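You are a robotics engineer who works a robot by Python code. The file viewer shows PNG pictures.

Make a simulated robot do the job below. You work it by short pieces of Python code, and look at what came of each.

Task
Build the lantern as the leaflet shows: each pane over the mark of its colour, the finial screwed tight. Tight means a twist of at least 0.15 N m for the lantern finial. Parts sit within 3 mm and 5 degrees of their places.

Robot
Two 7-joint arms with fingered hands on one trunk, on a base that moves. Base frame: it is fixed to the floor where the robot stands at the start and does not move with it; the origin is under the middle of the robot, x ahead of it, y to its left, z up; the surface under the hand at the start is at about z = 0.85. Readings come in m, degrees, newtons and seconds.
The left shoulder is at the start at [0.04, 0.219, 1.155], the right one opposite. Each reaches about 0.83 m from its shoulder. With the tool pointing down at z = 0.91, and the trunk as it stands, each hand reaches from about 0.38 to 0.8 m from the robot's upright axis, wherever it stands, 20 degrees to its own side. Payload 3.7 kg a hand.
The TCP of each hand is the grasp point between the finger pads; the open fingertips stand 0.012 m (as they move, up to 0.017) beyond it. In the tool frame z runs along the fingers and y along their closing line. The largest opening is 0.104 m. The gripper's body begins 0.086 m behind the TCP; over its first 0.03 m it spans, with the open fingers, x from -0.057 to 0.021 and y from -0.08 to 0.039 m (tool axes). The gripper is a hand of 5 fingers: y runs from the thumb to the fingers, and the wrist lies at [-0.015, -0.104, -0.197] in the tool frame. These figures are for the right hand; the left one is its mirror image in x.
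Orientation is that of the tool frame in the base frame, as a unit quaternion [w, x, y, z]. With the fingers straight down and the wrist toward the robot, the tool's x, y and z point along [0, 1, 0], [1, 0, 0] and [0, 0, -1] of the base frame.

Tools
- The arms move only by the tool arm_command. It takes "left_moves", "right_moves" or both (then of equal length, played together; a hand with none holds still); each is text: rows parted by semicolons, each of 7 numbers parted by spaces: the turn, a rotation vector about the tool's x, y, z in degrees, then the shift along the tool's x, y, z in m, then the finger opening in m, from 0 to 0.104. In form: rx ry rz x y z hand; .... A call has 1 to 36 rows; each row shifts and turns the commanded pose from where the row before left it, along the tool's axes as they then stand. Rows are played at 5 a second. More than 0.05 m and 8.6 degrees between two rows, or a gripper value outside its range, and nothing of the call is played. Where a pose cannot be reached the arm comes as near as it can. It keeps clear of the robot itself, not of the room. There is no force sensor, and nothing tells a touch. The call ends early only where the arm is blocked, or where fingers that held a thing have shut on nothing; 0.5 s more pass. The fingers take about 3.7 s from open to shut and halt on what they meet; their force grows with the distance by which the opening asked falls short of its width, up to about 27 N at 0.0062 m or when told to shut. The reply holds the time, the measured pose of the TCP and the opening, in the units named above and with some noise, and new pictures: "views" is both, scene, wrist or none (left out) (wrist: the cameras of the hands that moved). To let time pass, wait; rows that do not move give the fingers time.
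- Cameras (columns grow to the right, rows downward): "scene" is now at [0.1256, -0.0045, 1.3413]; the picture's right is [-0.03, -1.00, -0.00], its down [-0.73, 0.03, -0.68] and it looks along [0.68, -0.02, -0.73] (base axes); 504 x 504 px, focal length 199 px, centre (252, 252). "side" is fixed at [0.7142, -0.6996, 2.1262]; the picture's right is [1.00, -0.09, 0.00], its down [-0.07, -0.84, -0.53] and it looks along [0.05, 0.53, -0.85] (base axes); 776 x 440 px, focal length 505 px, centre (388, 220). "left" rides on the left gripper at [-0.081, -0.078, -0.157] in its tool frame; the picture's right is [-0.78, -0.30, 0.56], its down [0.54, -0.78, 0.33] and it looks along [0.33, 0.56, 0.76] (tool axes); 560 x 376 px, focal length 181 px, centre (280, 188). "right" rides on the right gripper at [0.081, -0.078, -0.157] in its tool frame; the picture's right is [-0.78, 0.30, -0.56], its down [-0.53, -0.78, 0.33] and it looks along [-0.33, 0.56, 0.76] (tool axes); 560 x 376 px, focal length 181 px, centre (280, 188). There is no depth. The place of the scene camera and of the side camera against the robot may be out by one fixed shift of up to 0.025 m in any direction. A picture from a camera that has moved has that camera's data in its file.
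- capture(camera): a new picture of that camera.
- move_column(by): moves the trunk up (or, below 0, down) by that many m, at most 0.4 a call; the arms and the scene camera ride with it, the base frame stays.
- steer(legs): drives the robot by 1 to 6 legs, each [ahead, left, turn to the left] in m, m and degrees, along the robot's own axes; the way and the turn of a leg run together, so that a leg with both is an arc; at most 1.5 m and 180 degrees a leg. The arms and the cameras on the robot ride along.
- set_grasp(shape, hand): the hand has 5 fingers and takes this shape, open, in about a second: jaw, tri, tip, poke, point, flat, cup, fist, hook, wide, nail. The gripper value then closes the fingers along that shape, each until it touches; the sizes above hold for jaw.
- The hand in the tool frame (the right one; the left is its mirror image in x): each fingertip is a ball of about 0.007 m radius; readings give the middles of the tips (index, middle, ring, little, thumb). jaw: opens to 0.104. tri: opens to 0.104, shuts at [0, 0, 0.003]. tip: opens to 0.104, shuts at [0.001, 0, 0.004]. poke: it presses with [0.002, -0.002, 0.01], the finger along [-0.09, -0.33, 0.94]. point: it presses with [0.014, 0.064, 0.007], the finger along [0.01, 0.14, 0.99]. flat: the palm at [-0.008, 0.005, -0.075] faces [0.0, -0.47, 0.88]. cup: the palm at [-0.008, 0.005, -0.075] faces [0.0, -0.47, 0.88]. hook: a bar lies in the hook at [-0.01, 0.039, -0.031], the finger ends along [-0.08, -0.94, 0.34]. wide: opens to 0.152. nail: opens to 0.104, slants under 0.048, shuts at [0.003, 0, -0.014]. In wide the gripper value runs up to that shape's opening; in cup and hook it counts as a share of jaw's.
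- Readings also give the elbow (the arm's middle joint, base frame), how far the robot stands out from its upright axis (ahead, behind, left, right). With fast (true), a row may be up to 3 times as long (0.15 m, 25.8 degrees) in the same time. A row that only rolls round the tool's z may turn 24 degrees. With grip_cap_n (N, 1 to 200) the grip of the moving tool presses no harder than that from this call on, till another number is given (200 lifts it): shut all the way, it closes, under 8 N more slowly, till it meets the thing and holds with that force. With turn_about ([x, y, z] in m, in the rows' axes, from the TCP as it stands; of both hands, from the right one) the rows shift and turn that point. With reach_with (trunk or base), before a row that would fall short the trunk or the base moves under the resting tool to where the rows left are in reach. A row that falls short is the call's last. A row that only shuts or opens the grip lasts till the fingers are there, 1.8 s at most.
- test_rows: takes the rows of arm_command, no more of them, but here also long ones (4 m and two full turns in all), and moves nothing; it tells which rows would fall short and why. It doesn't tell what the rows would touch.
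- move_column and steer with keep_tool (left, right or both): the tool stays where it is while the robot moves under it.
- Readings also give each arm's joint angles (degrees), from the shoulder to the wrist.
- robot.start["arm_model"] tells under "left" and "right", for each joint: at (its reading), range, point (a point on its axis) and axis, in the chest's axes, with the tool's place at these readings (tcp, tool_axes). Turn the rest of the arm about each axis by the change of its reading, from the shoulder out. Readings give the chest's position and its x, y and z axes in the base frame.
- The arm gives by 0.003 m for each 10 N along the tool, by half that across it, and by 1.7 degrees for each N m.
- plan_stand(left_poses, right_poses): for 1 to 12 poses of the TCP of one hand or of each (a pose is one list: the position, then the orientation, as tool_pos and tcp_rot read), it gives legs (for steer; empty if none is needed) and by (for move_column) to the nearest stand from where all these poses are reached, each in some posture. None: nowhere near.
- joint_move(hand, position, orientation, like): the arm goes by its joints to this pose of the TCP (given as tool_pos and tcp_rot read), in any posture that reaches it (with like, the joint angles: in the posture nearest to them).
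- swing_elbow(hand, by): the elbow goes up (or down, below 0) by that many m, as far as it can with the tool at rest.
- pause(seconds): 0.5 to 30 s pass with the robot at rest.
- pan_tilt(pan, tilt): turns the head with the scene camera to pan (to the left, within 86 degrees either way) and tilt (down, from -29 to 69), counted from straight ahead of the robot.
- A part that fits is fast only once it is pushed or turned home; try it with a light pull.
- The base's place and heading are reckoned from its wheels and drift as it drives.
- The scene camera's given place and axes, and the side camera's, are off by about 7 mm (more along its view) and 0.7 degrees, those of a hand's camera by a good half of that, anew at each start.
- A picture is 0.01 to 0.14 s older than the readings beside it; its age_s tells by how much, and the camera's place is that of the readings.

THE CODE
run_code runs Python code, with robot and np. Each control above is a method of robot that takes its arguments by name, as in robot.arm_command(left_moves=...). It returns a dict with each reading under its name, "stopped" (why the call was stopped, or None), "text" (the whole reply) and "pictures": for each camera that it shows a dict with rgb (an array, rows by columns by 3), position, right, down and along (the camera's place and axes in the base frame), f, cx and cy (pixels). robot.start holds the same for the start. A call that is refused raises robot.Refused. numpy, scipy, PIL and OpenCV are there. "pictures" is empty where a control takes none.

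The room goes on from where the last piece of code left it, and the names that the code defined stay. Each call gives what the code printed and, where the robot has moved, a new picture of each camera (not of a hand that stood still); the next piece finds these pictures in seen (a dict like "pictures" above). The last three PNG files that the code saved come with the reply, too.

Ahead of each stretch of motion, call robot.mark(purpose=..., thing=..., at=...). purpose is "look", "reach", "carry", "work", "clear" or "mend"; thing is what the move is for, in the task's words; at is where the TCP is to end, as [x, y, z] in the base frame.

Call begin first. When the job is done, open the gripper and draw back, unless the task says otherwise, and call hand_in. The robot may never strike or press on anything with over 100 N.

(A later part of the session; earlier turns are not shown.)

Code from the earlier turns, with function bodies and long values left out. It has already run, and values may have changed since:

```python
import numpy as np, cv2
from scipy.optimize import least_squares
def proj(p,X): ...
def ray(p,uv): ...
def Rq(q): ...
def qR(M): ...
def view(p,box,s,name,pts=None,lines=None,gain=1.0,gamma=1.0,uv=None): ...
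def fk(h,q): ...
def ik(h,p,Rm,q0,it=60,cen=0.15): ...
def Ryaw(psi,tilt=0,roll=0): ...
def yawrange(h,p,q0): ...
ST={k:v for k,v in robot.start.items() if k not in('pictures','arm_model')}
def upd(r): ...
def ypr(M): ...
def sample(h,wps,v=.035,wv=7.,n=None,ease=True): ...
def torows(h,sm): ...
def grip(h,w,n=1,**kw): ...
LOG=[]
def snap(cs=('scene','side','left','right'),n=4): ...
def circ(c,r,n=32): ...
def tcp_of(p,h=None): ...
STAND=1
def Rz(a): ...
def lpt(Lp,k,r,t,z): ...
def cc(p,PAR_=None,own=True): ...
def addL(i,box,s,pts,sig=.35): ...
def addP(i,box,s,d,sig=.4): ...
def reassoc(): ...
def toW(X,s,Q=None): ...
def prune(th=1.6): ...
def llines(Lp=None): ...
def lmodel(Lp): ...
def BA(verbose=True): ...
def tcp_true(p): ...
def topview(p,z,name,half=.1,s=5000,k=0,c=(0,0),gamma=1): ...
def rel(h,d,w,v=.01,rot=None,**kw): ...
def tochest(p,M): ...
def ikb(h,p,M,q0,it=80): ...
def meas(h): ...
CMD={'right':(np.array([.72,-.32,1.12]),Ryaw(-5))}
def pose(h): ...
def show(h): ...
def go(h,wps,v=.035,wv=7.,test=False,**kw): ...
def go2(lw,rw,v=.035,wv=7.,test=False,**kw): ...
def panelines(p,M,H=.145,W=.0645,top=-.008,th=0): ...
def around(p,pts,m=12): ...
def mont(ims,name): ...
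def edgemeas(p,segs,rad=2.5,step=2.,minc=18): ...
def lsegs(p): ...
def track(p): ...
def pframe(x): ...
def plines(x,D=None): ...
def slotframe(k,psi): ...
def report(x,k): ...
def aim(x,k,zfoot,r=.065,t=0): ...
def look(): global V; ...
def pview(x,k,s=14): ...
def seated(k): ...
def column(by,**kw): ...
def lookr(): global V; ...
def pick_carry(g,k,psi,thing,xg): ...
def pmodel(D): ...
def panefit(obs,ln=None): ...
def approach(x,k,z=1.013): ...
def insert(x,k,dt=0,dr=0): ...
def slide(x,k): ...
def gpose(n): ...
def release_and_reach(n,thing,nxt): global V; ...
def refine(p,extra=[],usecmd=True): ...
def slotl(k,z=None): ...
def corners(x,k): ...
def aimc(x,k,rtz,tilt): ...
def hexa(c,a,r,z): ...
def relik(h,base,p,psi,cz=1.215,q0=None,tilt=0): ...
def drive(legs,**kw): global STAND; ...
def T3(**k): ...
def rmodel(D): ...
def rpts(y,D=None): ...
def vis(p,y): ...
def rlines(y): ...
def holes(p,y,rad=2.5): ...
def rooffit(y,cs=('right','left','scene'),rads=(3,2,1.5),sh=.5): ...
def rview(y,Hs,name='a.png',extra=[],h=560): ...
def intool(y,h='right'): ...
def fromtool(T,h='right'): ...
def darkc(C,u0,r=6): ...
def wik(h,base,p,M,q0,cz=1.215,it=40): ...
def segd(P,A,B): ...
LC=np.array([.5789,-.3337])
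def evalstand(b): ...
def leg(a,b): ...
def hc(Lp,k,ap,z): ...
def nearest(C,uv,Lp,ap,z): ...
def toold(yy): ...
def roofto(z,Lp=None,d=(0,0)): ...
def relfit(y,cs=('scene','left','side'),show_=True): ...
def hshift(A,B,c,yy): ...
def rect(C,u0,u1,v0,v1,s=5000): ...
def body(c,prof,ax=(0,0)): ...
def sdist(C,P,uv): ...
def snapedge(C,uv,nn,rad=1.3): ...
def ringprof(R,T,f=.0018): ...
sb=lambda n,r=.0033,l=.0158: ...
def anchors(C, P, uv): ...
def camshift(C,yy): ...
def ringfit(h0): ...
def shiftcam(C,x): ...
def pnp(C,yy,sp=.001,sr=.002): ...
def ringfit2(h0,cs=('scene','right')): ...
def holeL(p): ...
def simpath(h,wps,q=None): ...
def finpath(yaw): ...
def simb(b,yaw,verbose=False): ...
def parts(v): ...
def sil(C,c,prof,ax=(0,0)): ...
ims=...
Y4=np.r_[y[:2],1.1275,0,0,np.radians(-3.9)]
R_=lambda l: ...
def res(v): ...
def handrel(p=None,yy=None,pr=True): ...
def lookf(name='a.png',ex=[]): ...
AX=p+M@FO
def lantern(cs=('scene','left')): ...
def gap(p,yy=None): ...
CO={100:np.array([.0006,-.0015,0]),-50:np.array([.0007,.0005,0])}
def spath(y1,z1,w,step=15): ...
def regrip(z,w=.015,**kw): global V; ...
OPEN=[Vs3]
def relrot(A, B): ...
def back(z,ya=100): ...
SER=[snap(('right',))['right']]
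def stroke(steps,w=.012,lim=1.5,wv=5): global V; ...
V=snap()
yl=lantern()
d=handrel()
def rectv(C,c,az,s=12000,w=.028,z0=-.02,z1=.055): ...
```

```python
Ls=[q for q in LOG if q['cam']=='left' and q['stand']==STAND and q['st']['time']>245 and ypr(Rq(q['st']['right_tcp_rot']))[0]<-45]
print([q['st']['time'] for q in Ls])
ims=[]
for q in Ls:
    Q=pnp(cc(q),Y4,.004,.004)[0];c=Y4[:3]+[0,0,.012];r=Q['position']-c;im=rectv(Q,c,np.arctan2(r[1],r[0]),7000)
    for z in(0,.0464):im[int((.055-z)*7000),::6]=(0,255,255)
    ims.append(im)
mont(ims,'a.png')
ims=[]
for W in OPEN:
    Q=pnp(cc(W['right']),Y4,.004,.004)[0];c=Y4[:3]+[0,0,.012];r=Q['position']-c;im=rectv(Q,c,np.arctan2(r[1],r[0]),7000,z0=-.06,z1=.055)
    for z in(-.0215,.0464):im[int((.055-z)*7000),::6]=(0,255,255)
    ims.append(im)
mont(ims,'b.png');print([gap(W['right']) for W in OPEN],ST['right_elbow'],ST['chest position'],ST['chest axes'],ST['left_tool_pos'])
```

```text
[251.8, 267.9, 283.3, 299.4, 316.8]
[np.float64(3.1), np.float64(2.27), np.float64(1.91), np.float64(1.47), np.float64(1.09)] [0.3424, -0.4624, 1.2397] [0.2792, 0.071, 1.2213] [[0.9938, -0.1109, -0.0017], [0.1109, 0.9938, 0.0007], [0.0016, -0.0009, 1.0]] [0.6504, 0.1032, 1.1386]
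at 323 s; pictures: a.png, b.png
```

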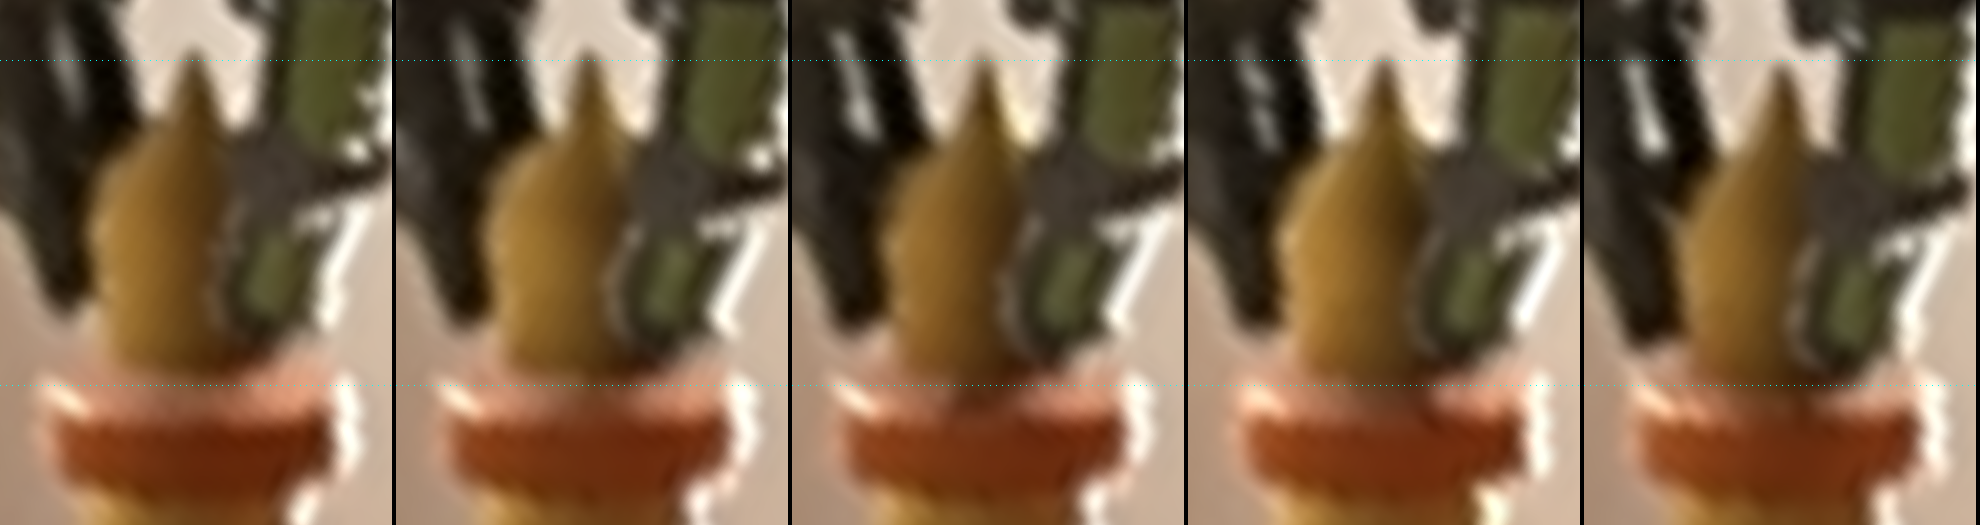

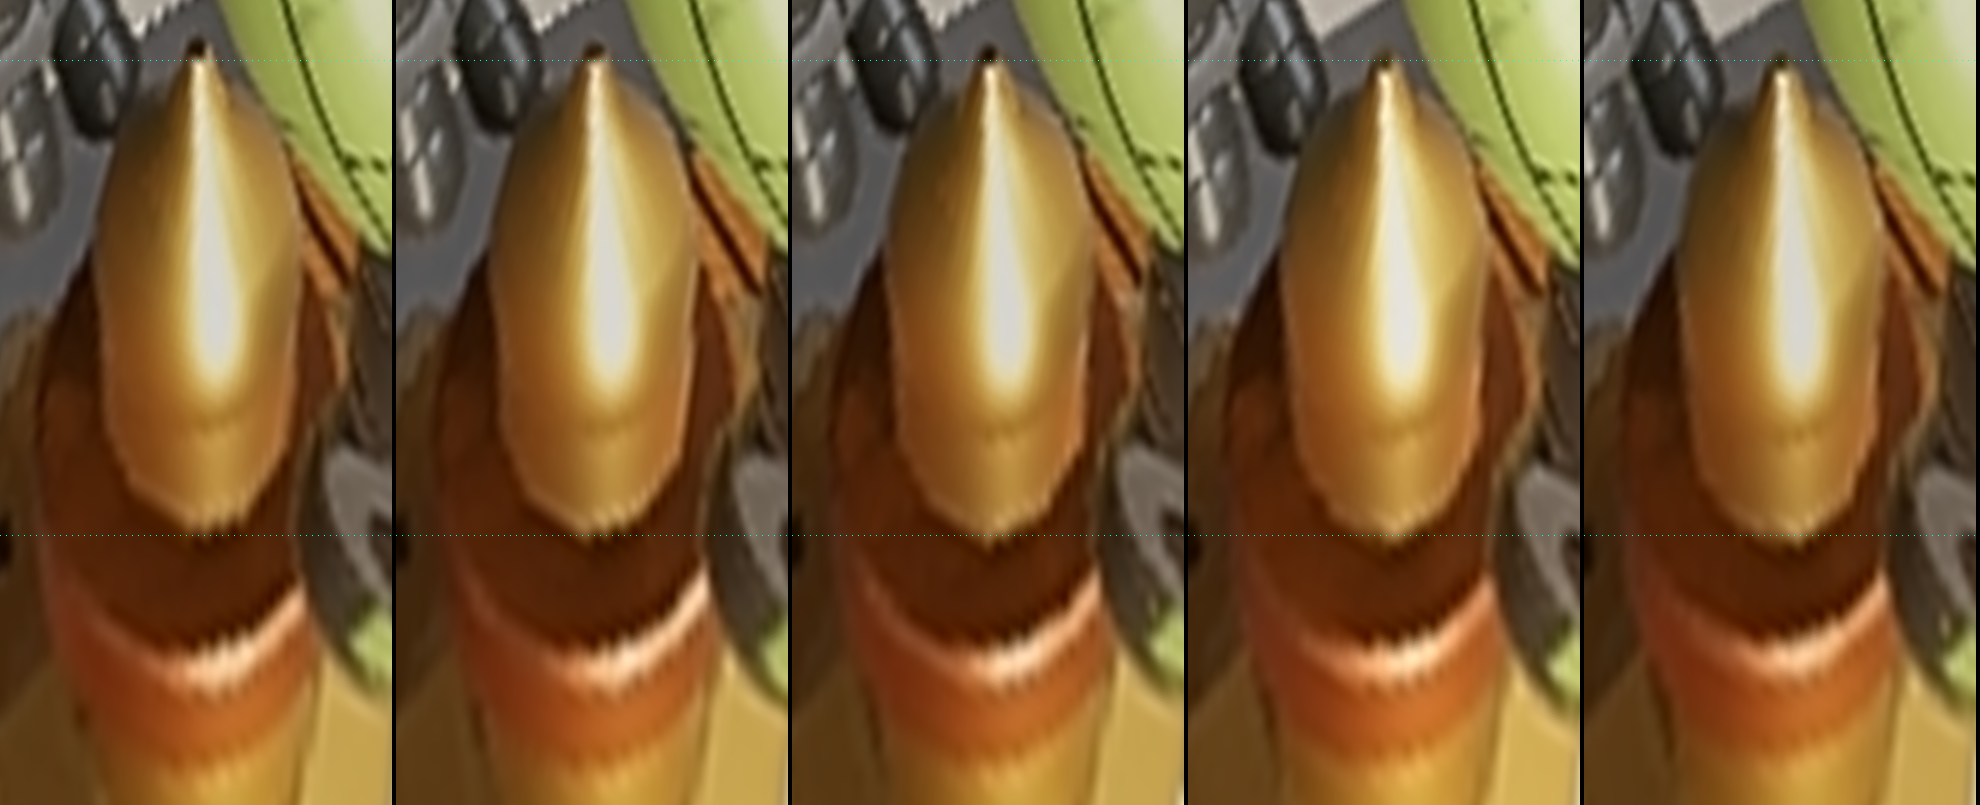

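```python
def centre(d,z,lim=.9):
    if np.linalg.norm(d[:2])>lim:
        AX[:2]-=d[:2]*.8e-3;go('right',spath(100,z,.042))
centre(d,1.156)
grip('right',.015,grip_cap_n=13)
SER=[snap(('right',))['right']];handrel(SER[0])
ok=stroke([(55,1.1542),(20,1.154),(-15,1.1538),(-48,1.1536)],w=.015)
if ok:
    AX[0]+=.0004
    back(1.1555);V=snap();yl=lantern();Y4[:2]=yl[:2];Y4[5]=yl[5];d=handrel();print('gap',gap(V['right']));OPEN.append(V)
lookf('c.png')
```

```text
right [ 0.58   -0.3326  1.1568] err mm [-4.  -1.   0.8] ypr [99.79 -0.12 -0.22] w 0.0423 q [96.2, 77.5, -72.4, 93.9, 132.5, -107.7, -74.7] t 323.1
right [ 0.5804 -0.3318  1.156 ] err mm [-3.6 -0.1 -0. ] ypr [99.81 -0.15 -0.16] w 0.0211 q [96.2, 77.5, -72.4, 94.0, 132.5, -107.6, -74.6] t 324.4
[[0.0089, 0.0151, 0.0037], [-0.0086, 0.0182, 0.0038], [-0.0246, -0.0074, -0.0615], [-0.0359, -0.0076, -0.0666], [-0.0005, -0.0182, 0.0034]]
finial foot - ring top mm [-0.15  0.3   0.46] yaw [99.6  -0.14 -0.12] 31 [-0.9  1.1 -0.2 -0.4  0.8 -3.7]
right [ 0.5819 -0.3303  1.1554] err mm [-2.8  0.6  1.2] ypr [55.03 -0.41 -0.1 ] w 0.0231 q [95.3, 91.0, -69.6, 108.9, 122.6, -85.0, -37.4] t 327.0
roof [ 0.5814 -0.3312  1.1266] ypr [-4.6866  0.031   0.3964] {'scene': 29, 'left': 18} mad 0.06058285582225117 shifts [ 0.0359  0.2282 -0.0951  0.1533]
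finial foot - ring top mm [ 0.01  0.82 -0.47] yaw [55.03 -0.38  0.01] 30 [-1.3  0.6  0.5  0.7  1.9 -0. ]
gap 0.84 [[0.0091, 0.0159, 0.0028], [-0.0092, 0.0169, 0.0039]] [0.0002, -0.0194, 0.0023]
right [ 0.582  -0.3302  1.1557] err mm [-3.3  0.3  1.7] ypr [19.99 -0.24  0.07] w 0.0234 q [95.7, 96.9, -66.4, 122.3, 104.5, -77.6, 2.4] t 329.0
roof [ 0.5809 -0.3309  1.1269] ypr [-4.733  -0.0253  0.3538] {'scene': 29, 'left': 19} mad 0.06734850169616938 shifts [ 0.0255  0.1789 -0.1195  0.2295]
finial foot - ring top mm [ 0.11  0.02 -0.16] yaw [19.93 -0.24  0.05] 25 [-0.7  0.1  0.1 -0.4 -0.1 -1.1]
gap 0.97 [[0.0086, 0.0162, 0.0036], [-0.0092, 0.0169, 0.0039]] [0.0002, -0.0194, 0.0023]
right [ 0.583  -0.3303  1.1548] err mm [-2.7  0.1  1. ] ypr [-15.06   0.13  -0.13] w 0.0205 q [93.9, 93.1, -61.3, 132.4, 84.6, -89.4, 46.9] t 331.2
roof [ 0.5815 -0.3312  1.1268] ypr [-4.6789 -0.0302  0.1685] {'scene': 29, 'left': 19} mad 0.06383253450728532 shifts [-0.0218  0.4003 -0.8215  0.6872]
finial foot - ring top mm [ 0.25 -0.15 -0.36] yaw [-15.02   0.14  -0.14] 31 [-1.2 -0.4  1.5 -0.2  0.2  0.8]
gap 0.68 [[0.0086, 0.0162, 0.0036], [-0.0092, 0.0169, 0.0039]] [0.0, -0.0199, 0.003]
right [ 0.5833 -0.3297  1.1553] err mm [-2.7  0.6  1.7] ypr [-48.04   0.     0.32] w 0.0222 q [93.5, 80.7, -60.0, 135.0, 75.0, -114.2, 84.9] t 333.3
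roof [ 0.5808 -0.331   1.1268] ypr [-4.6572 -0.1379  0.109 ] {'scene': 29, 'left': 18} mad 0.063862419382205 shifts [-0.0692  0.3788 -0.4333  0.6372]
finial foot - ring top mm [ 0.27 -0.06 -0.83] yaw [-47.93   0.04   0.26] 28 [-1.6 -1.7 -0.4 -0.2  1.2  1.9]
gap -0.3 [[0.0089, 0.0156, 0.004], [-0.0092, 0.0169, 0.0039]] [0.0002, -0.0208, 0.0026]
right [ 0.583  -0.3294  1.1549] err mm [-3.   0.9  1.3] ypr [-47.94   0.02   0.23] w 0.0423 q [93.5, 80.6, -60.1, 135.0, 75.0, -114.2, 84.8] t 334.8
[[0.0088, 0.0275, 0.0035], [-0.0089, 0.0282, 0.0038], [-0.0245, -0.006, -0.0556], [-0.036, -0.0076, -0.0617], [0.0002, -0.0296, 0.003]]
release shift mm [-0.24  0.65 -0.14] turn deg [-0.031  0.013  0.021] 111
right [ 0.5804 -0.3326  1.1564] err mm [-4.1 -0.9  0.9] ypr [99.87 -0.41 -0.25] w 0.0423 q [91.2, 77.0, -65.8, 93.7, 131.9, -109.0, -73.5] t 339.3
roof [ 0.5809 -0.3313  1.1266] ypr [-4.84    0.0404  0.2683] {'scene': 29, 'left': 17} mad 0.06655564531397226 shifts [-0.0498  0.4608 -0.3864  0.6048]
finial foot - ring top mm [-0.29 -0.83  1.33] yaw [99.48 -0.44 -0.21] 31 [-0.9  0.7  0.9  0.3  0.8 -6.8]
gap 0.4
at 339 s; pictures: scene, side, c.png
```

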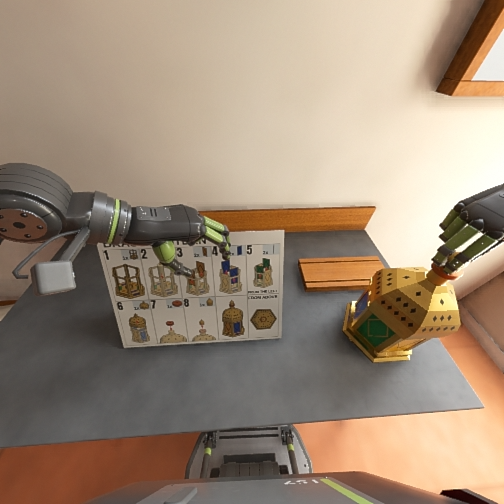

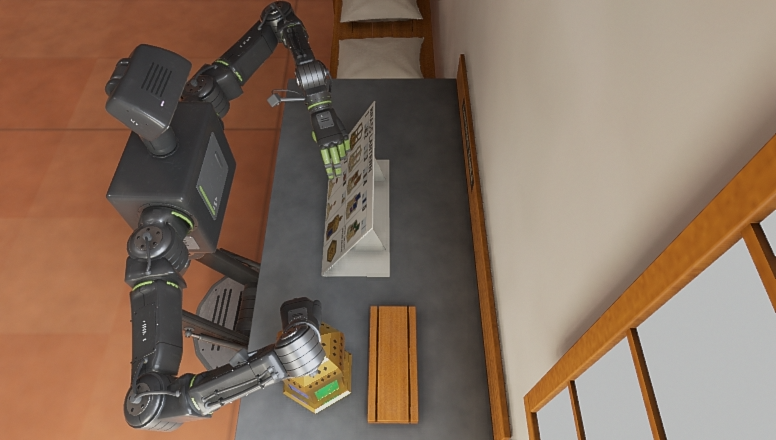

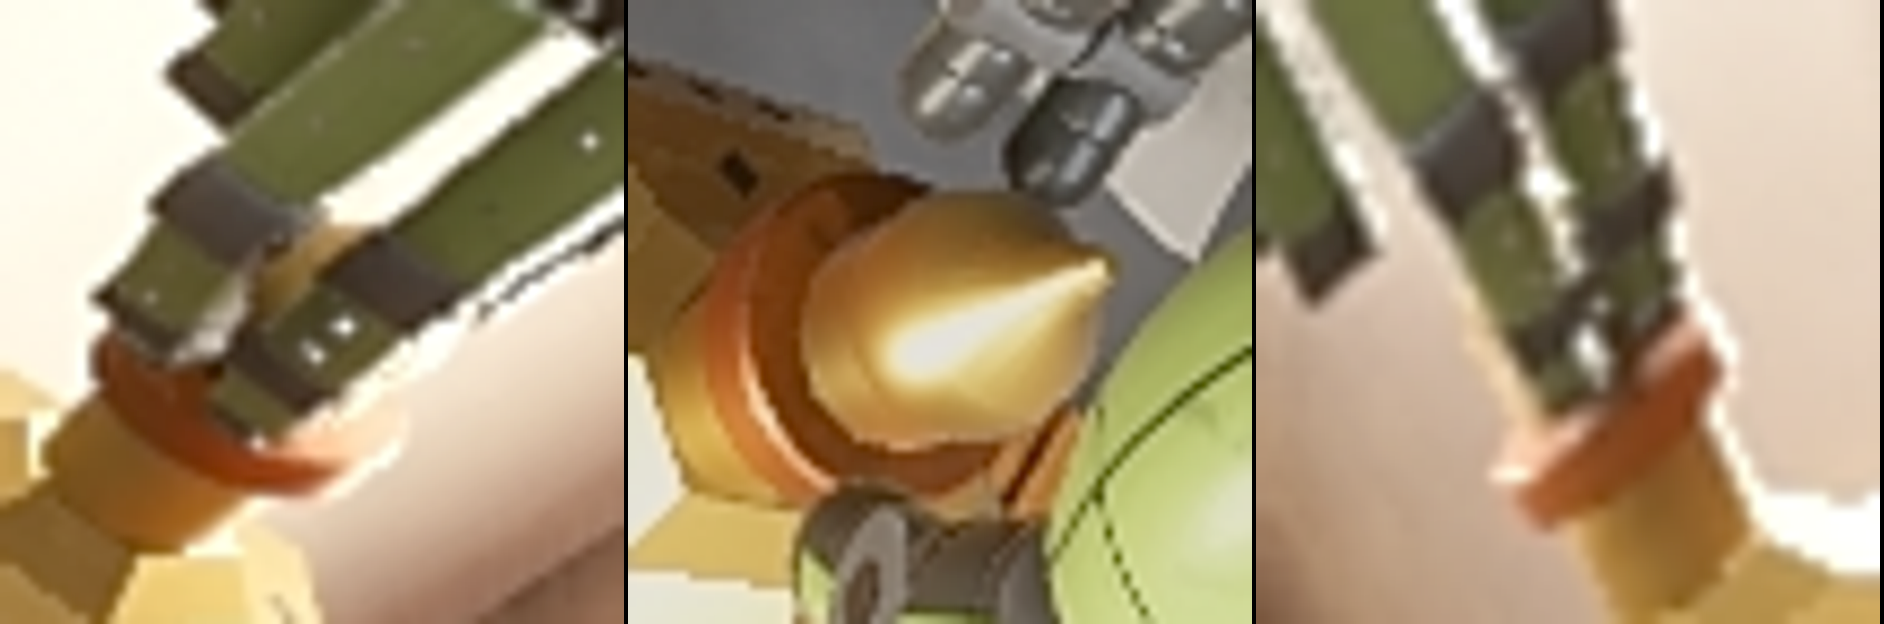

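```python
grip('right',.013,grip_cap_n=18)
SER=[snap(('right',))['right']];handrel(SER[0])
ok=stroke([(70,1.1535),(42,1.153),(14,1.1528),(-14,1.1527),(-42,1.1526)],w=.013)
lookf('a.png');mont([view(q,(245,170,325,275),3.9,None,gamma=.7) for q in SER],'b.png')
```

```text
right [ 0.58   -0.3321  1.1565] err mm [-4.4 -0.4  1. ] ypr [99.73 -0.38 -0.16] w 0.0208 q [91.1, 77.0, -65.8, 93.7, 131.8, -109.0, -73.4] t 340.6
[[0.0084, 0.0168, 0.0046], [-0.009, 0.0177, 0.004], [-0.0245, -0.0074, -0.0615], [-0.0362, -0.0066, -0.0666], [-0.0008, -0.0181, 0.0014]]
finial foot - ring top mm [-0.08 -0.8   0.46] yaw [99.46 -0.4  -0.13] 32 [ 0.3  0.2  0.1  0.4  0.5 -4.8]
right [ 0.5813 -0.3316  1.1559] err mm [-3.5 -0.4  2.4] ypr [69.83 -0.34  0.02] w 0.0199 q [90.0, 86.4, -64.3, 103.0, 127.2, -92.7, -50.5] t 342.7
roof [ 0.5815 -0.3312  1.1266] ypr [-4.9681 -0.1172  0.1152] {'scene': 29, 'left': 18} mad 0.061713057695093415 shifts [-0.1111  0.3722 -0.4996  0.6075]
finial foot - ring top mm [-0.08 -0.03  0.05] yaw [69.8  -0.3   0.08] 25 [-0.4  0.8 -0.1 -0.2  1.2 -0.5]
gap 0.86 [[0.0083, 0.0158, 0.0035], [-0.0098, 0.0176, 0.0037]] [-0.0005, -0.0188, 0.0031]
right [ 0.5809 -0.3296  1.1555] err mm [-4.4  1.1  2.5] ypr [41.89 -0.06  0.29] w 0.0199 q [89.3, 93.9, -62.5, 113.5, 117.3, -80.6, -23.9] t 344.7
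roof [ 0.5819 -0.331   1.1273] ypr [-4.9751 -0.1138  0.1118] {'scene': 29, 'left': 18} mad 0.05505408566167408 shifts [-0.1585  0.4991 -0.2985 -0.1247]
finial foot - ring top mm [-0.26  0.33 -0.27] yaw [41.84 -0.07  0.3 ] 30 [-0.2 -0.3  0.8  0.2  0.1 -1. ]
gap -0.33 [[0.0095, 0.0152, 0.0027], [-0.0098, 0.0176, 0.0037]] [-0.0005, -0.0188, 0.0031]
right [ 0.5813 -0.3294  1.156 ] err mm [-4.4  1.1  3.2] ypr [13.78 -0.21  0.4 ] w 0.0208 q [90.9, 97.4, -61.4, 124.3, 101.3, -77.4, 10.0] t 346.8
roof [ 0.5817 -0.3309  1.1272] ypr [-4.9992 -0.117   0.2767] {'scene': 29, 'left': 18} mad 0.06672247420254365 shifts [-0.0738  0.4585 -0.3213 -0.0762]
finial foot - ring top mm [-0.35 -0.16 -0.13] yaw [13.74 -0.23  0.4 ] 24 [-0.4 -1.2 -0.1  0.  -0.2 -0.7]
gap 0.43 [[0.0082, 0.0146, 0.0037], [-0.0078, 0.0179, 0.0034]] [0.0, -0.0183, 0.0022]
right [ 0.5828 -0.3295  1.1551] err mm [-3.3  0.8  2.4] ypr [-14.14  -0.15  -0.21] w 0.0205 q [89.7, 93.5, -57.1, 132.6, 85.0, -88.5, 46.1] t 348.9
roof [ 0.582  -0.331   1.1274] ypr [-4.9787 -0.1409  0.2007] {'scene': 29, 'left': 18} mad 0.057351233600586804 shifts [-0.1444  0.6031 -0.2188 -0.1112]
finial foot - ring top mm [-0.21  0.2  -0.08] yaw [-14.21  -0.18  -0.23] 31 [-1.5 -1.   0.7 -0.4 -0.4 -1.2]
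gap 0.06 [[0.0087, 0.0163, 0.0039], [-0.0078, 0.0179, 0.0034]] [-0.0002, -0.0194, 0.0031]
right [ 0.5829 -0.3302  1.155 ] err mm [-3.4  0.   2.4] ypr [-42.35  -0.11   0.15] w 0.0213 q [94.4, 83.1, -60.9, 135.2, 75.6, -109.5, 78.6] t 351.0
roof [ 0.5814 -0.3309  1.127 ] ypr [-4.898   0.0633  0.3797] {'scene': 29, 'left': 19} mad 0.06986533330115208 shifts [ 0.0278  0.4029 -0.6928  0.4407]
finial foot - ring top mm [ 0.26  0.13 -0.4 ] yaw [-42.53  -0.14   0.16] 28 [-1.  -1.   0.3 -0.3 -0.4 -3.2]
gap 0.3 [[0.0087, 0.0163, 0.0039], [-0.0096, 0.0172, 0.0038]] [-0.0002, -0.0194, 0.0031]
at 351 s; pictures: scene, right, side, a.png, b.png
```

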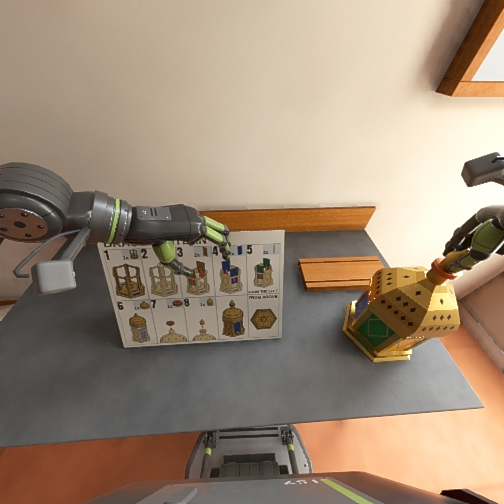

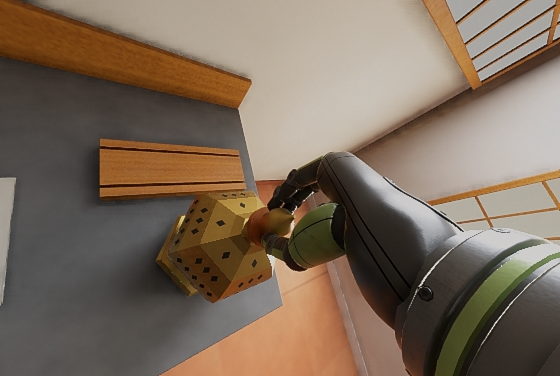

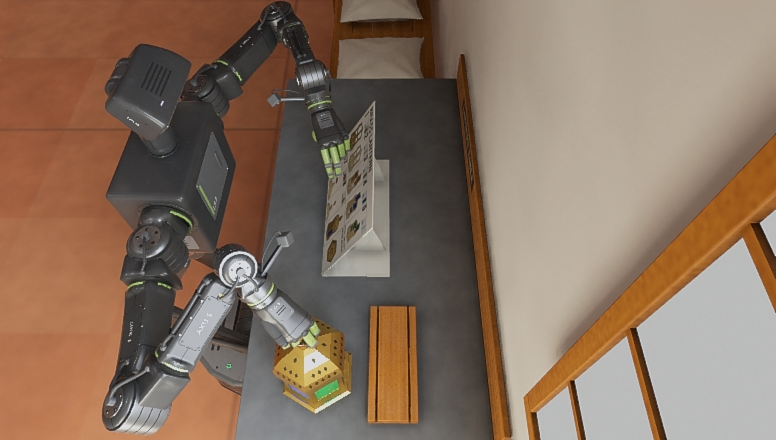

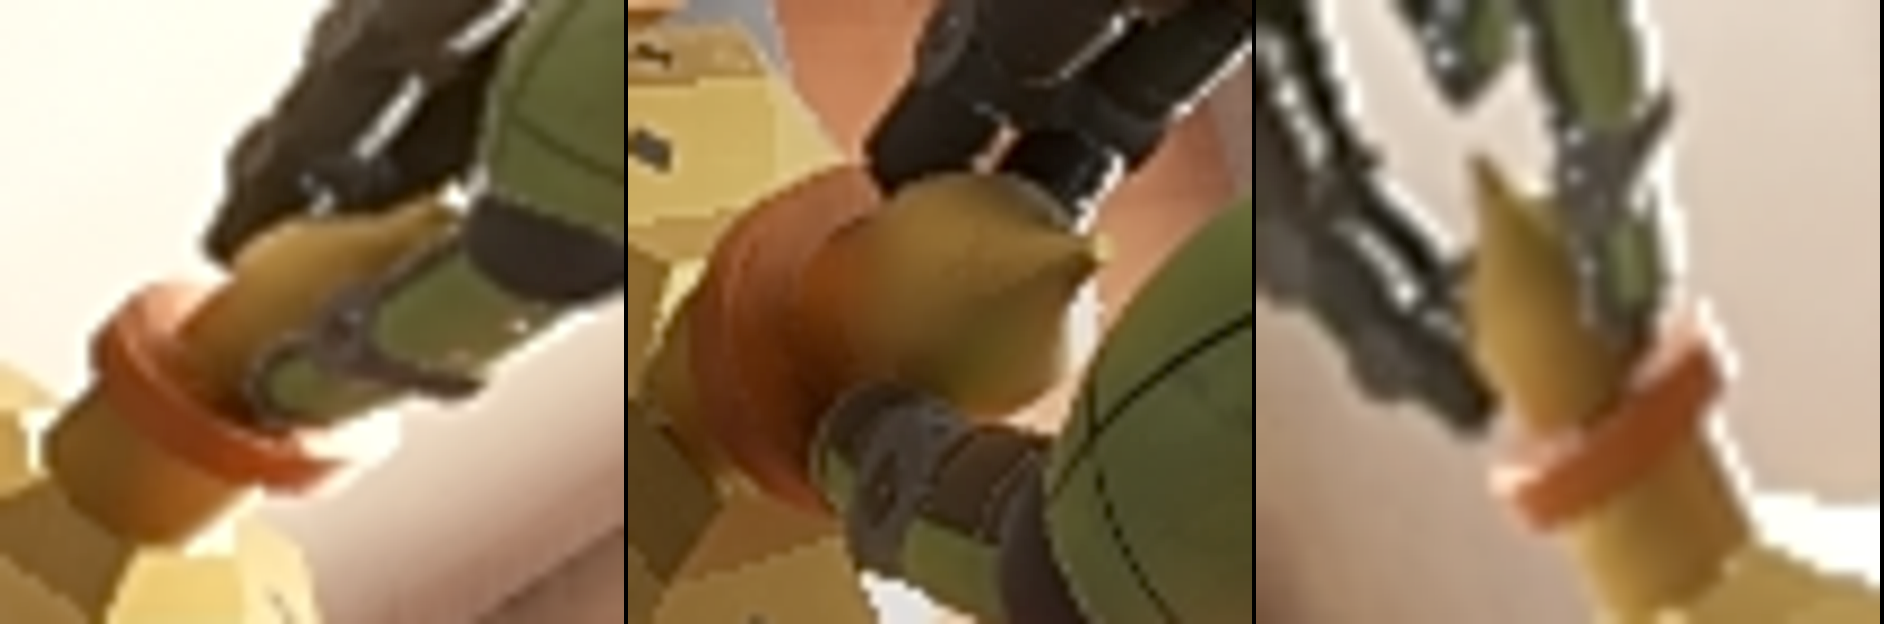

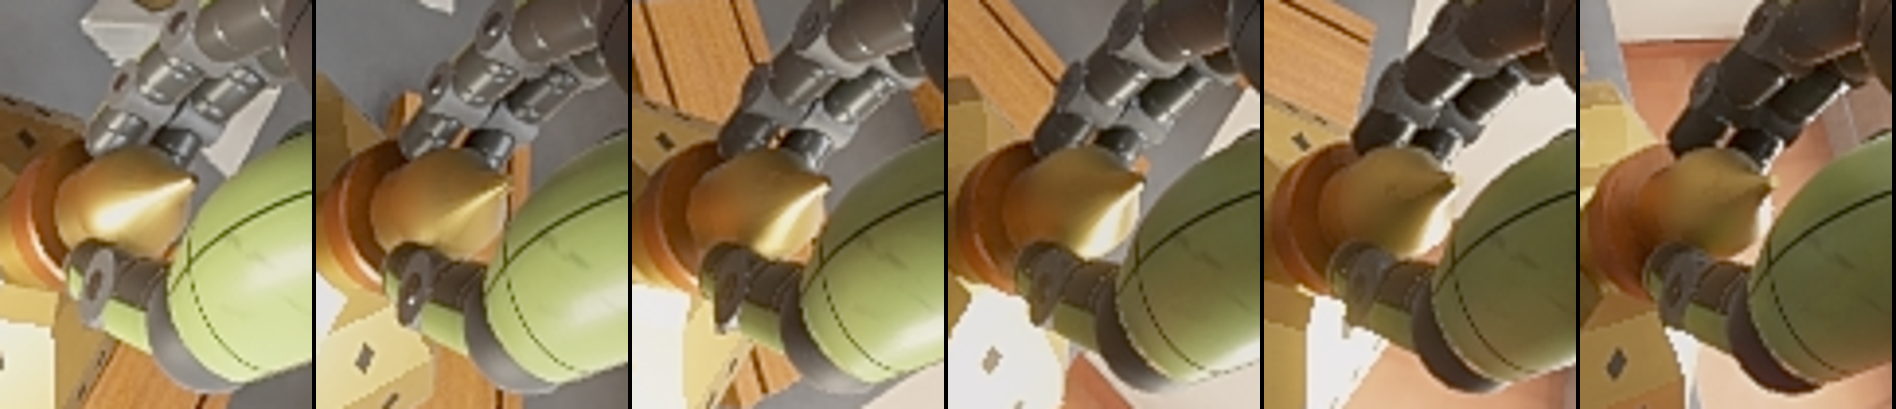

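```python
def rewind(z=1.155):
    global V
    AX[:2]+=[.0004,.0001]
    back(z);V=snap();yl=lantern();Y4[:2]=yl[:2];Y4[5]=yl[5];d=handrel();print('gap',gap(V['right']));OPEN.append(V);centre(d,z,1.1)
rewind()
grip('right',.013,grip_cap_n=20)
SER=[snap(('right',))['right']];handrel(SER[0])
ok=stroke([(72,1.1525),(48,1.152),(26,1.152),(4,1.1519),(-18,1.1518),(-40,1.1517)],w=.013)
lookf('c.png');mont([view(q,(245,170,325,275),3.4,None,gamma=.7) for q in SER],'a.png')
```

```text
right [ 0.583  -0.3304  1.1545] err mm [-3.3 -0.1  1.9] ypr [-42.36  -0.1    0.13] w 0.0431 q [94.3, 83.2, -60.8, 135.2, 75.7, -109.5, 78.5] t 352.5
[[0.0077, 0.0283, 0.0035], [-0.009, 0.0281, 0.0033], [-0.0256, -0.006, -0.056], [-0.0376, -0.0084, -0.063], [0.0004, -0.03, 0.0033]]
release shift mm [-1.16 -0.43 -0.34] turn deg [ 0.075 -0.051  0.065] 103
right [ 0.5809 -0.3322  1.156 ] err mm [-3.9 -0.6  1. ] ypr [99.83 -0.15  0.08] w 0.0431 q [88.5, 76.3, -62.7, 93.5, 131.0, -109.7, -72.9] t 357.0
roof [ 0.5813 -0.3312  1.1266] ypr [-4.9132 -0.0045  0.3374] {'scene': 29, 'left': 19} mad 0.05777852786165809 shifts [ 0.0235  0.2701 -0.213   0.5841]
finial foot - ring top mm [ 0.13 -0.56  0.97] yaw [99.64 -0.14  0.11] 30 [-0.  -0.   1.  -0.3  0.5 -3.3]
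gap -0.21
right [ 0.5808 -0.3318  1.1555] err mm [-4.1 -0.2  0.5] ypr [99.76 -0.13  0.12] w 0.0213 q [88.5, 76.4, -62.8, 93.6, 131.0, -109.6, -72.8] t 358.3
[[0.0074, 0.0165, 0.0031], [-0.0092, 0.0172, 0.0044], [-0.0249, -0.0067, -0.0605], [-0.0359, -0.0079, -0.0669], [0.0, -0.0175, 0.0028]]
finial foot - ring top mm [ 0.09 -0.42  0.28] yaw [99.56 -0.14  0.16] 32 [-0.  -0.2  0.9 -0.1  0.7 -3.5]
right [ 0.5813 -0.3312  1.1554] err mm [-3.9 -0.1  2.9] ypr [71.97 -0.12  0.14] w 0.0208 q [87.0, 85.5, -61.5, 102.2, 127.4, -93.9, -52.1] t 360.2
roof [ 0.5813 -0.3306  1.1266] ypr [-4.9612 -0.0745  0.1749] {'scene': 29, 'left': 17} mad 0.05862007124058441 shifts [ 0.0215  0.1743 -0.2719  0.5613]
finial foot - ring top mm [ 0.21  0.09 -0.12] yaw [71.81 -0.11  0.21] 23 [-1.   0.3  1.1  0.3  1.2 -2.8]
gap 0.34 [[0.0084, 0.0157, 0.003], [-0.0092, 0.0172, 0.0044]] [-0.0003, -0.0188, 0.0036]
right [ 0.5824 -0.3307  1.155 ] err mm [-3.2  0.1  3. ] ypr [47.93 -0.3   0.09] w 0.0211 q [86.2, 92.6, -60.2, 111.4, 120.0, -82.2, -30.4] t 361.8
roof [ 0.5816 -0.331   1.1269] ypr [-4.9672 -0.0476  0.1807] {'scene': 29, 'left': 18} mad 0.07377134411852326 shifts [-0.1519  0.3552 -0.9289  0.202 ]
finial foot - ring top mm [ 0.02  0.14 -0.27] yaw [47.85 -0.24  0.18] 31 [-0.9 -0.3 -0.2  0.4  1.8 -1.4]
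gap 0.01 [[0.0084, 0.0157, 0.003], [-0.0092, 0.0172, 0.0044]] [0.0001, -0.0189, 0.002]
right [ 0.5824 -0.3308  1.1544] err mm [-3.5 -0.3  2.4] ypr [25.83 -0.53  0.12] w 0.021 q [87.1, 97.1, -59.2, 120.1, 109.0, -76.4, -5.5] t 363.4
roof [ 0.5821 -0.3309  1.1268] ypr [-4.9816 -0.1435  0.0376] {'scene': 29, 'left': 18} mad 0.05138159846492635 shifts [-0.0312  0.4443 -0.4735  0.7933]
finial foot - ring top mm [-0.08 -0.15 -0.47] yaw [25.83 -0.51  0.15] 25 [-0.7 -0.3  0.6  0.2  0.5 -0.1]
gap -0.19 [[0.0084, 0.0157, 0.003], [-0.0092, 0.0172, 0.0044]] [-0.0009, -0.0178, 0.0018]
right [ 0.5817 -0.3307  1.1546] err mm [-4.6 -0.4  2.7] ypr [3.86 0.11 0.08] w 0.0209 q [89.6, 96.7, -59.1, 127.5, 95.1, -79.7, 23.0] t 364.9
roof [ 0.582  -0.331   1.1268] ypr [-5.0194 -0.1275  0.158 ] {'scene': 29, 'left': 18} mad 0.08150230119042286 shifts [-0.0439  0.4025 -0.5183  0.8885]
finial foot - ring top mm [-0.11  0.1  -0.43] yaw [3.86 0.12 0.11] 29 [0.3 0.1 0.9 0.5 0.2 0. ]
gap 0.18 [[0.0084, 0.0157, 0.003], [-0.0092, 0.0172, 0.0044]] [-0.0011, -0.0189, 0.0018]
right [ 0.5828 -0.3289  1.1547] err mm [-3.7  1.3  2.9] ypr [-17.87  -0.47   0.28] w 0.0196 q [88.7, 92.7, -56.0, 133.3, 83.4, -90.2, 50.7] t 366.3
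roof [ 0.582  -0.3309  1.1267] ypr [-5.1643 -0.069   0.2542] {'scene': 29, 'left': 18} mad 0.05592584800464126 shifts [ 0.0471  0.4053 -0.4808  0.8207]
finial foot - ring top mm [ 0.36  1.01 -0.44] yaw [-17.8   -0.41   0.28] 31 [-0.8 -1.3  0.8  0.3  1.   1.2]
gap 0.54 [[0.009, 0.0148, 0.0031], [-0.0087, 0.0164, 0.0044]] [-0.0021, -0.0188, 0.0026]
right [ 0.5851 -0.3321  1.1547] err mm [-1.6 -1.9  3. ] ypr [-40.41  -0.29   0.23] w 0.0118 q [88.7, 83.7, -54.7, 135.1, 75.7, -108.6, 76.1] t 368.1
roof [ 0.5715 -0.3298  1.1314] ypr [-4.6887 -3.8792  0.1896] {'scene': 29, 'left': 17} mad 0.07256763983979517 shifts [-0.0127  0.4288 -0.5569  0.9066]
finial foot - ring top mm [ 9.44 -1.99 -4.62] yaw [-40.3    1.11  -0.93] 23 [11.7 -1.7 -3.3  0.5 31.7  2.1]
gap 0.77 [[0.0067, 0.009, 0.0024], [-0.0085, 0.0072, 0.0016]] [0.0103, 0.0001, -0.0027]
STOP lag -0.25925418026937874
at 368 s; pictures: scene, right, side, c.png, a.png
```

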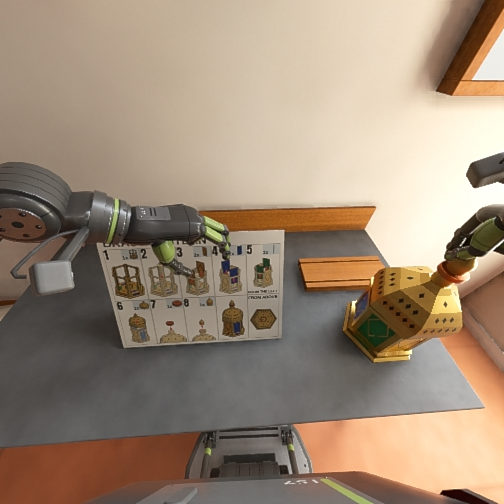

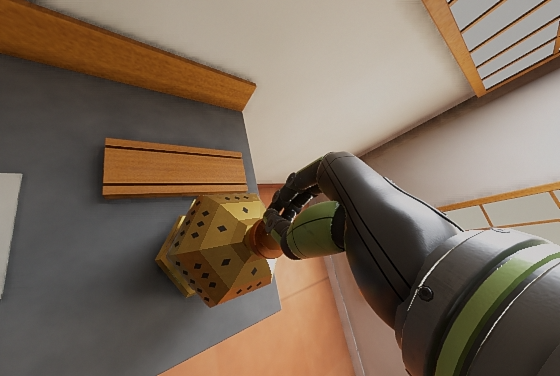

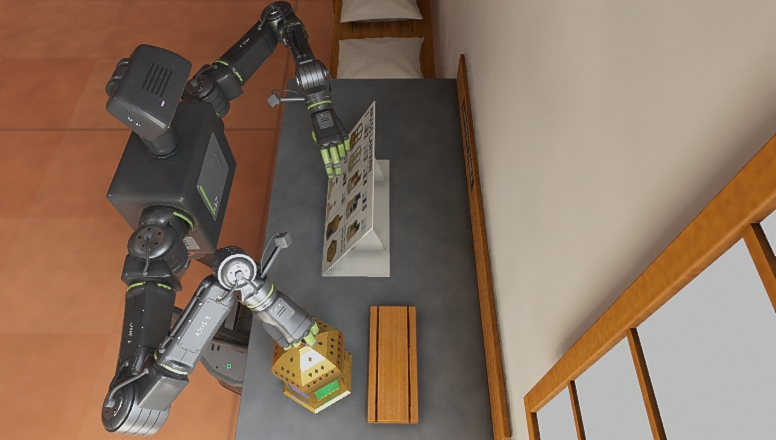

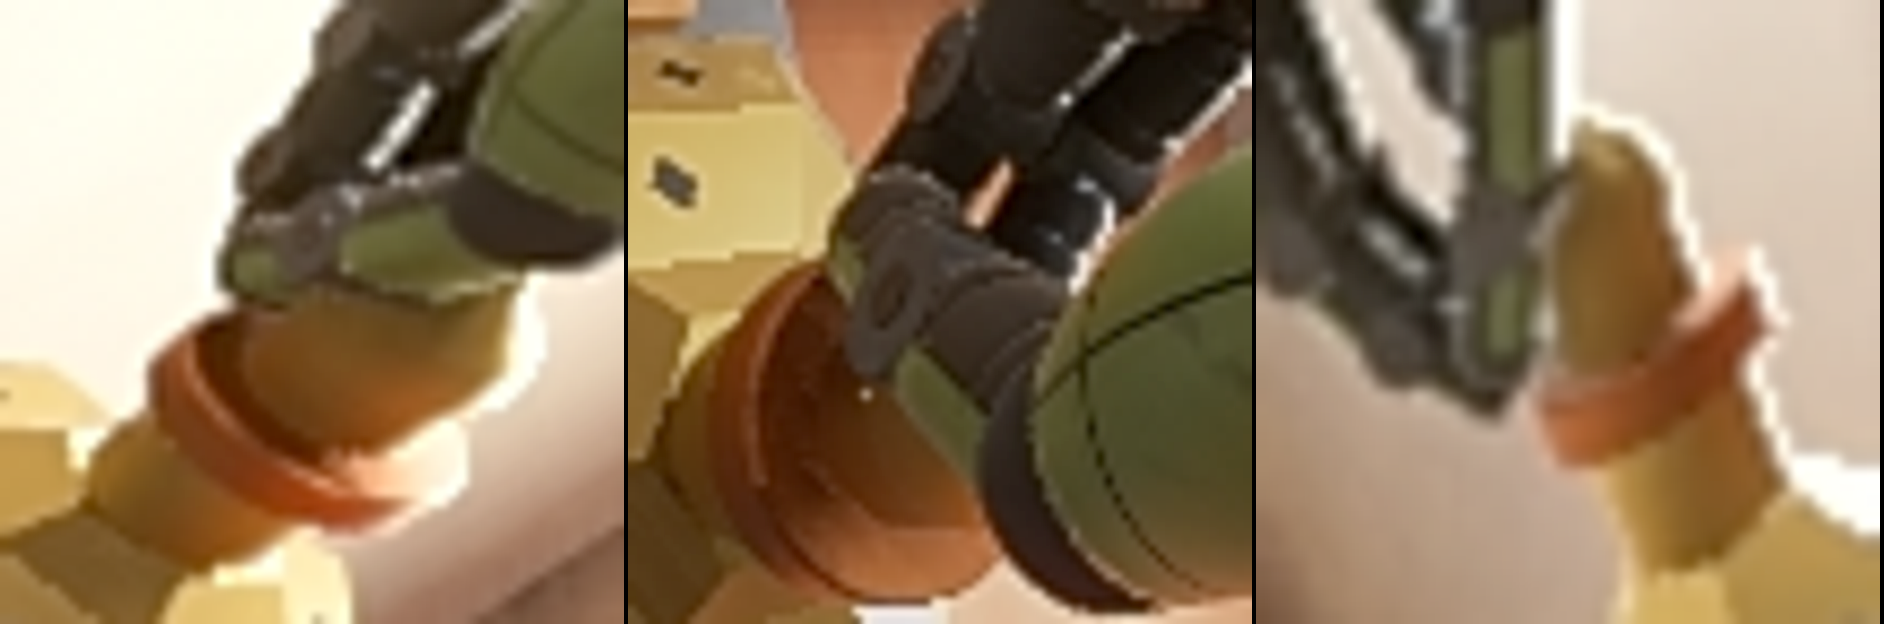

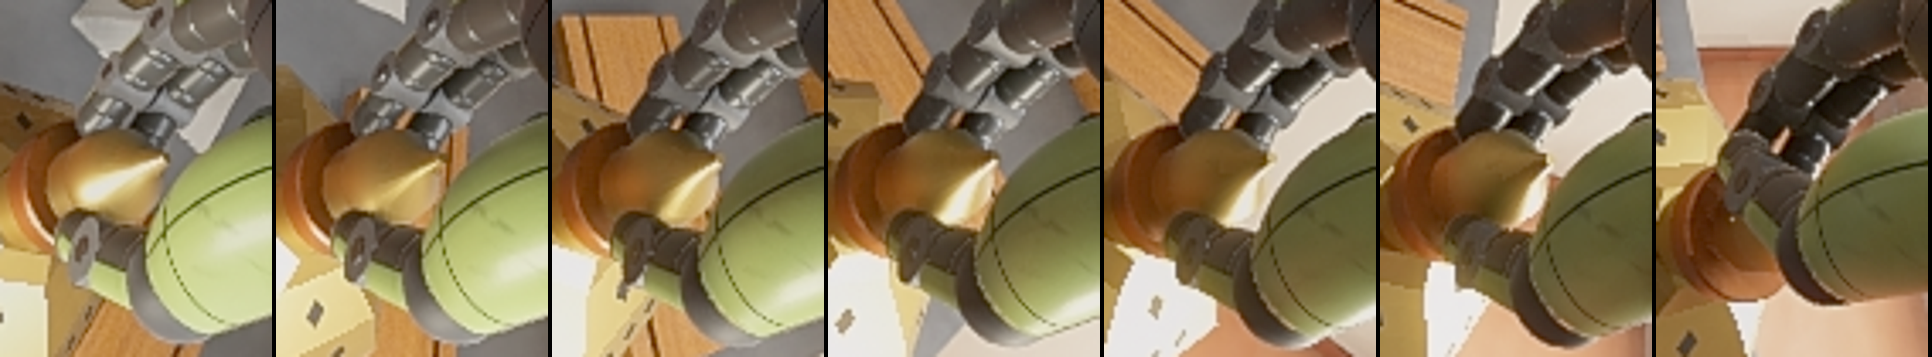

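```python
V=snap()
def lookL(name,Ws=None):
    ims=[]
    for W in (Ws or [V]):
        for c,m in(('scene',75),('left',70),('side',58)):
            C=cc(W[c]);bx=around(C,[np.r_[LC,1.03]],m);ims.append(view(C,bx,320/m,None,gamma=.85))
    mont(ims,name)
lookL('b.png');print(ST['text'][:700]);print(ST['right_fingertips'],CMD['right'][0])
```

```text
time: 368.1
left_tool_pos: [0.6503, 0.1032, 1.1397]
left_tcp_rot: [0.154, 0.978, 0.138, 0.022]
left_width: 0.0577
left_shape: tri
left_fingertips: [[-0.0085, 0.0369, 0.0043], [0.009, 0.0354, 0.0039], [0.0248, -0.0071, -0.0553], [0.036, -0.0087, -0.0622], [0.0001, -0.0366, 0.0034]]
left_joint angles: [100.7, 62.8, -84.3, 131.3, 101.1, -43.1, 3.0]
left_elbow: [0.5293, 0.5383, 1.2517]
right_tool_pos: [0.5852, -0.3328, 1.1546]
right_tcp_rot: [0.0, 0.908, 0.42, 0.004]
right_width: 0.0118
right_shape: tri
right_fingertips: [[0.0067, 0.009, 0.0024], [-0.0085, 0.0072, 0.0016], [-0.0245, -0.004, -0.0651], [-0.0376, -0.006, -0.0699], [0.0103, 0.0001, -0.0027]]
right_joint angles: [88.7, 83.7, -54.7, 1
[[0.0067, 0.009, 0.0024], [-0.0085, 0.0072, 0.0016], [-0.0245, -0.004, -0.0651], [-0.0376, -0.006, -0.0699], [0.0103, 0.0001, -0.0027]] [ 0.5867 -0.3302  1.1517]
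at 368 s; pictures: b.png
```

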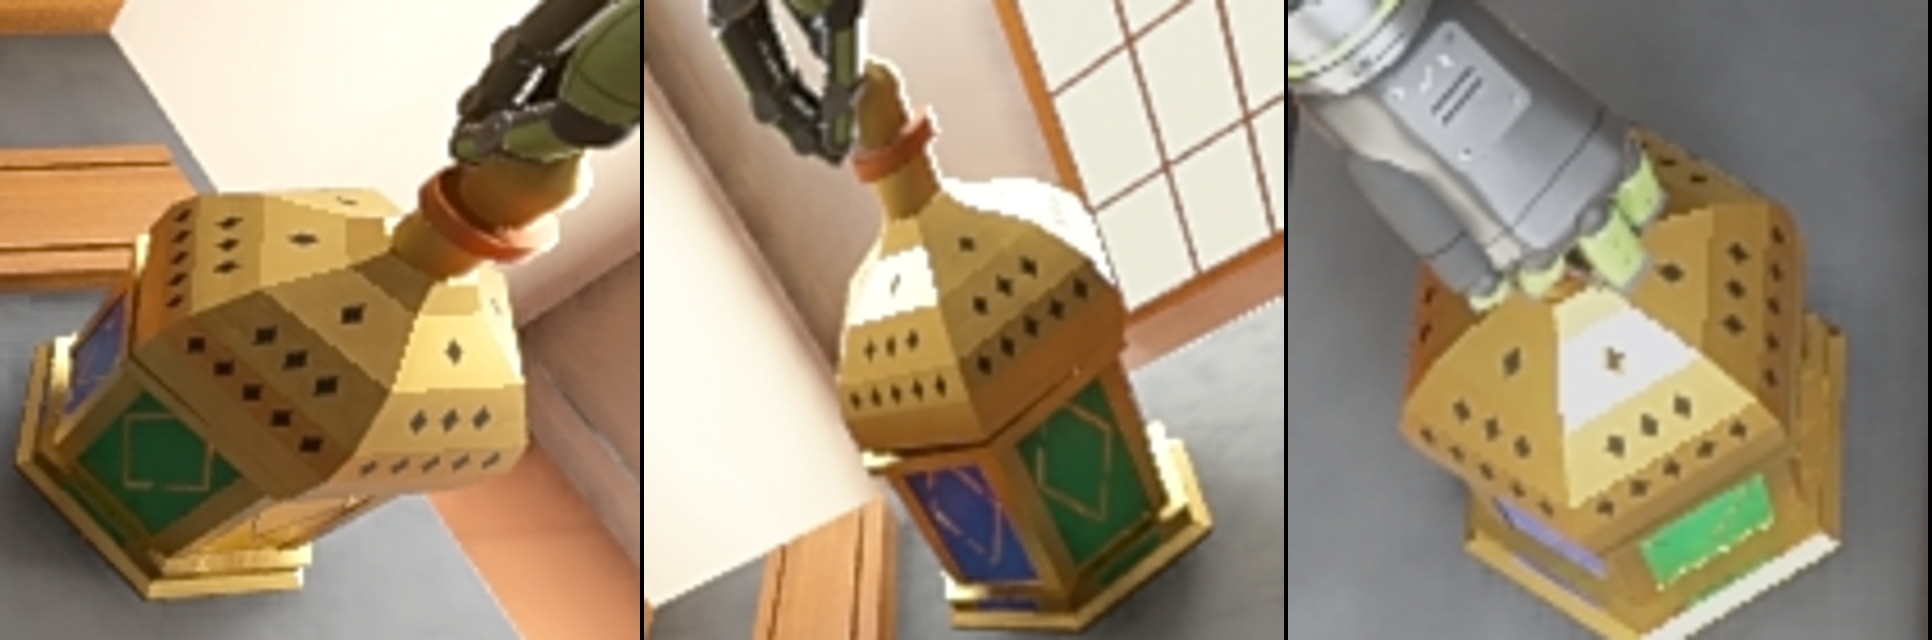

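```python
p,M=pose('right');tg=p+M@[.019,.004,-.002]
robot.mark(purpose='mend',thing='roof',at=[round(float(a),3) for a in tg])
go('right',[(p+M@[.009,.005,-.0015],M,.016),(tg,M,.042)],v=.0022)
if ST['right_width']<.036:grip('right',.042)
V=snap();yl=lantern();print(ST['right_fingertips']);lookL('c.png');lookf('a.png')
```

```text
right [ 0.5988 -0.3181  1.1547] err mm [-3.2  0.1  1. ] ypr [-40.16  -0.01   0.14] w 0.0416 q [91.3, 79.1, -58.2, 133.8, 74.6, -110.1, 78.4] t 371.1
roof [ 0.5815 -0.3292  1.1272] ypr [-3.8951  0.005   0.2226] {'scene': 29, 'left': 19} mad 0.06388433574372705 shifts [ 0.0813  0.3487 -0.6072  0.2778]
[[0.0087, 0.0276, 0.0046], [-0.0095, 0.0273, 0.0042], [-0.025, -0.0076, -0.0548], [-0.0355, -0.0089, -0.0609], [0.001, -0.0298, 0.0031]]
at 371 s; pictures: scene, right, side, c.png, a.png
```

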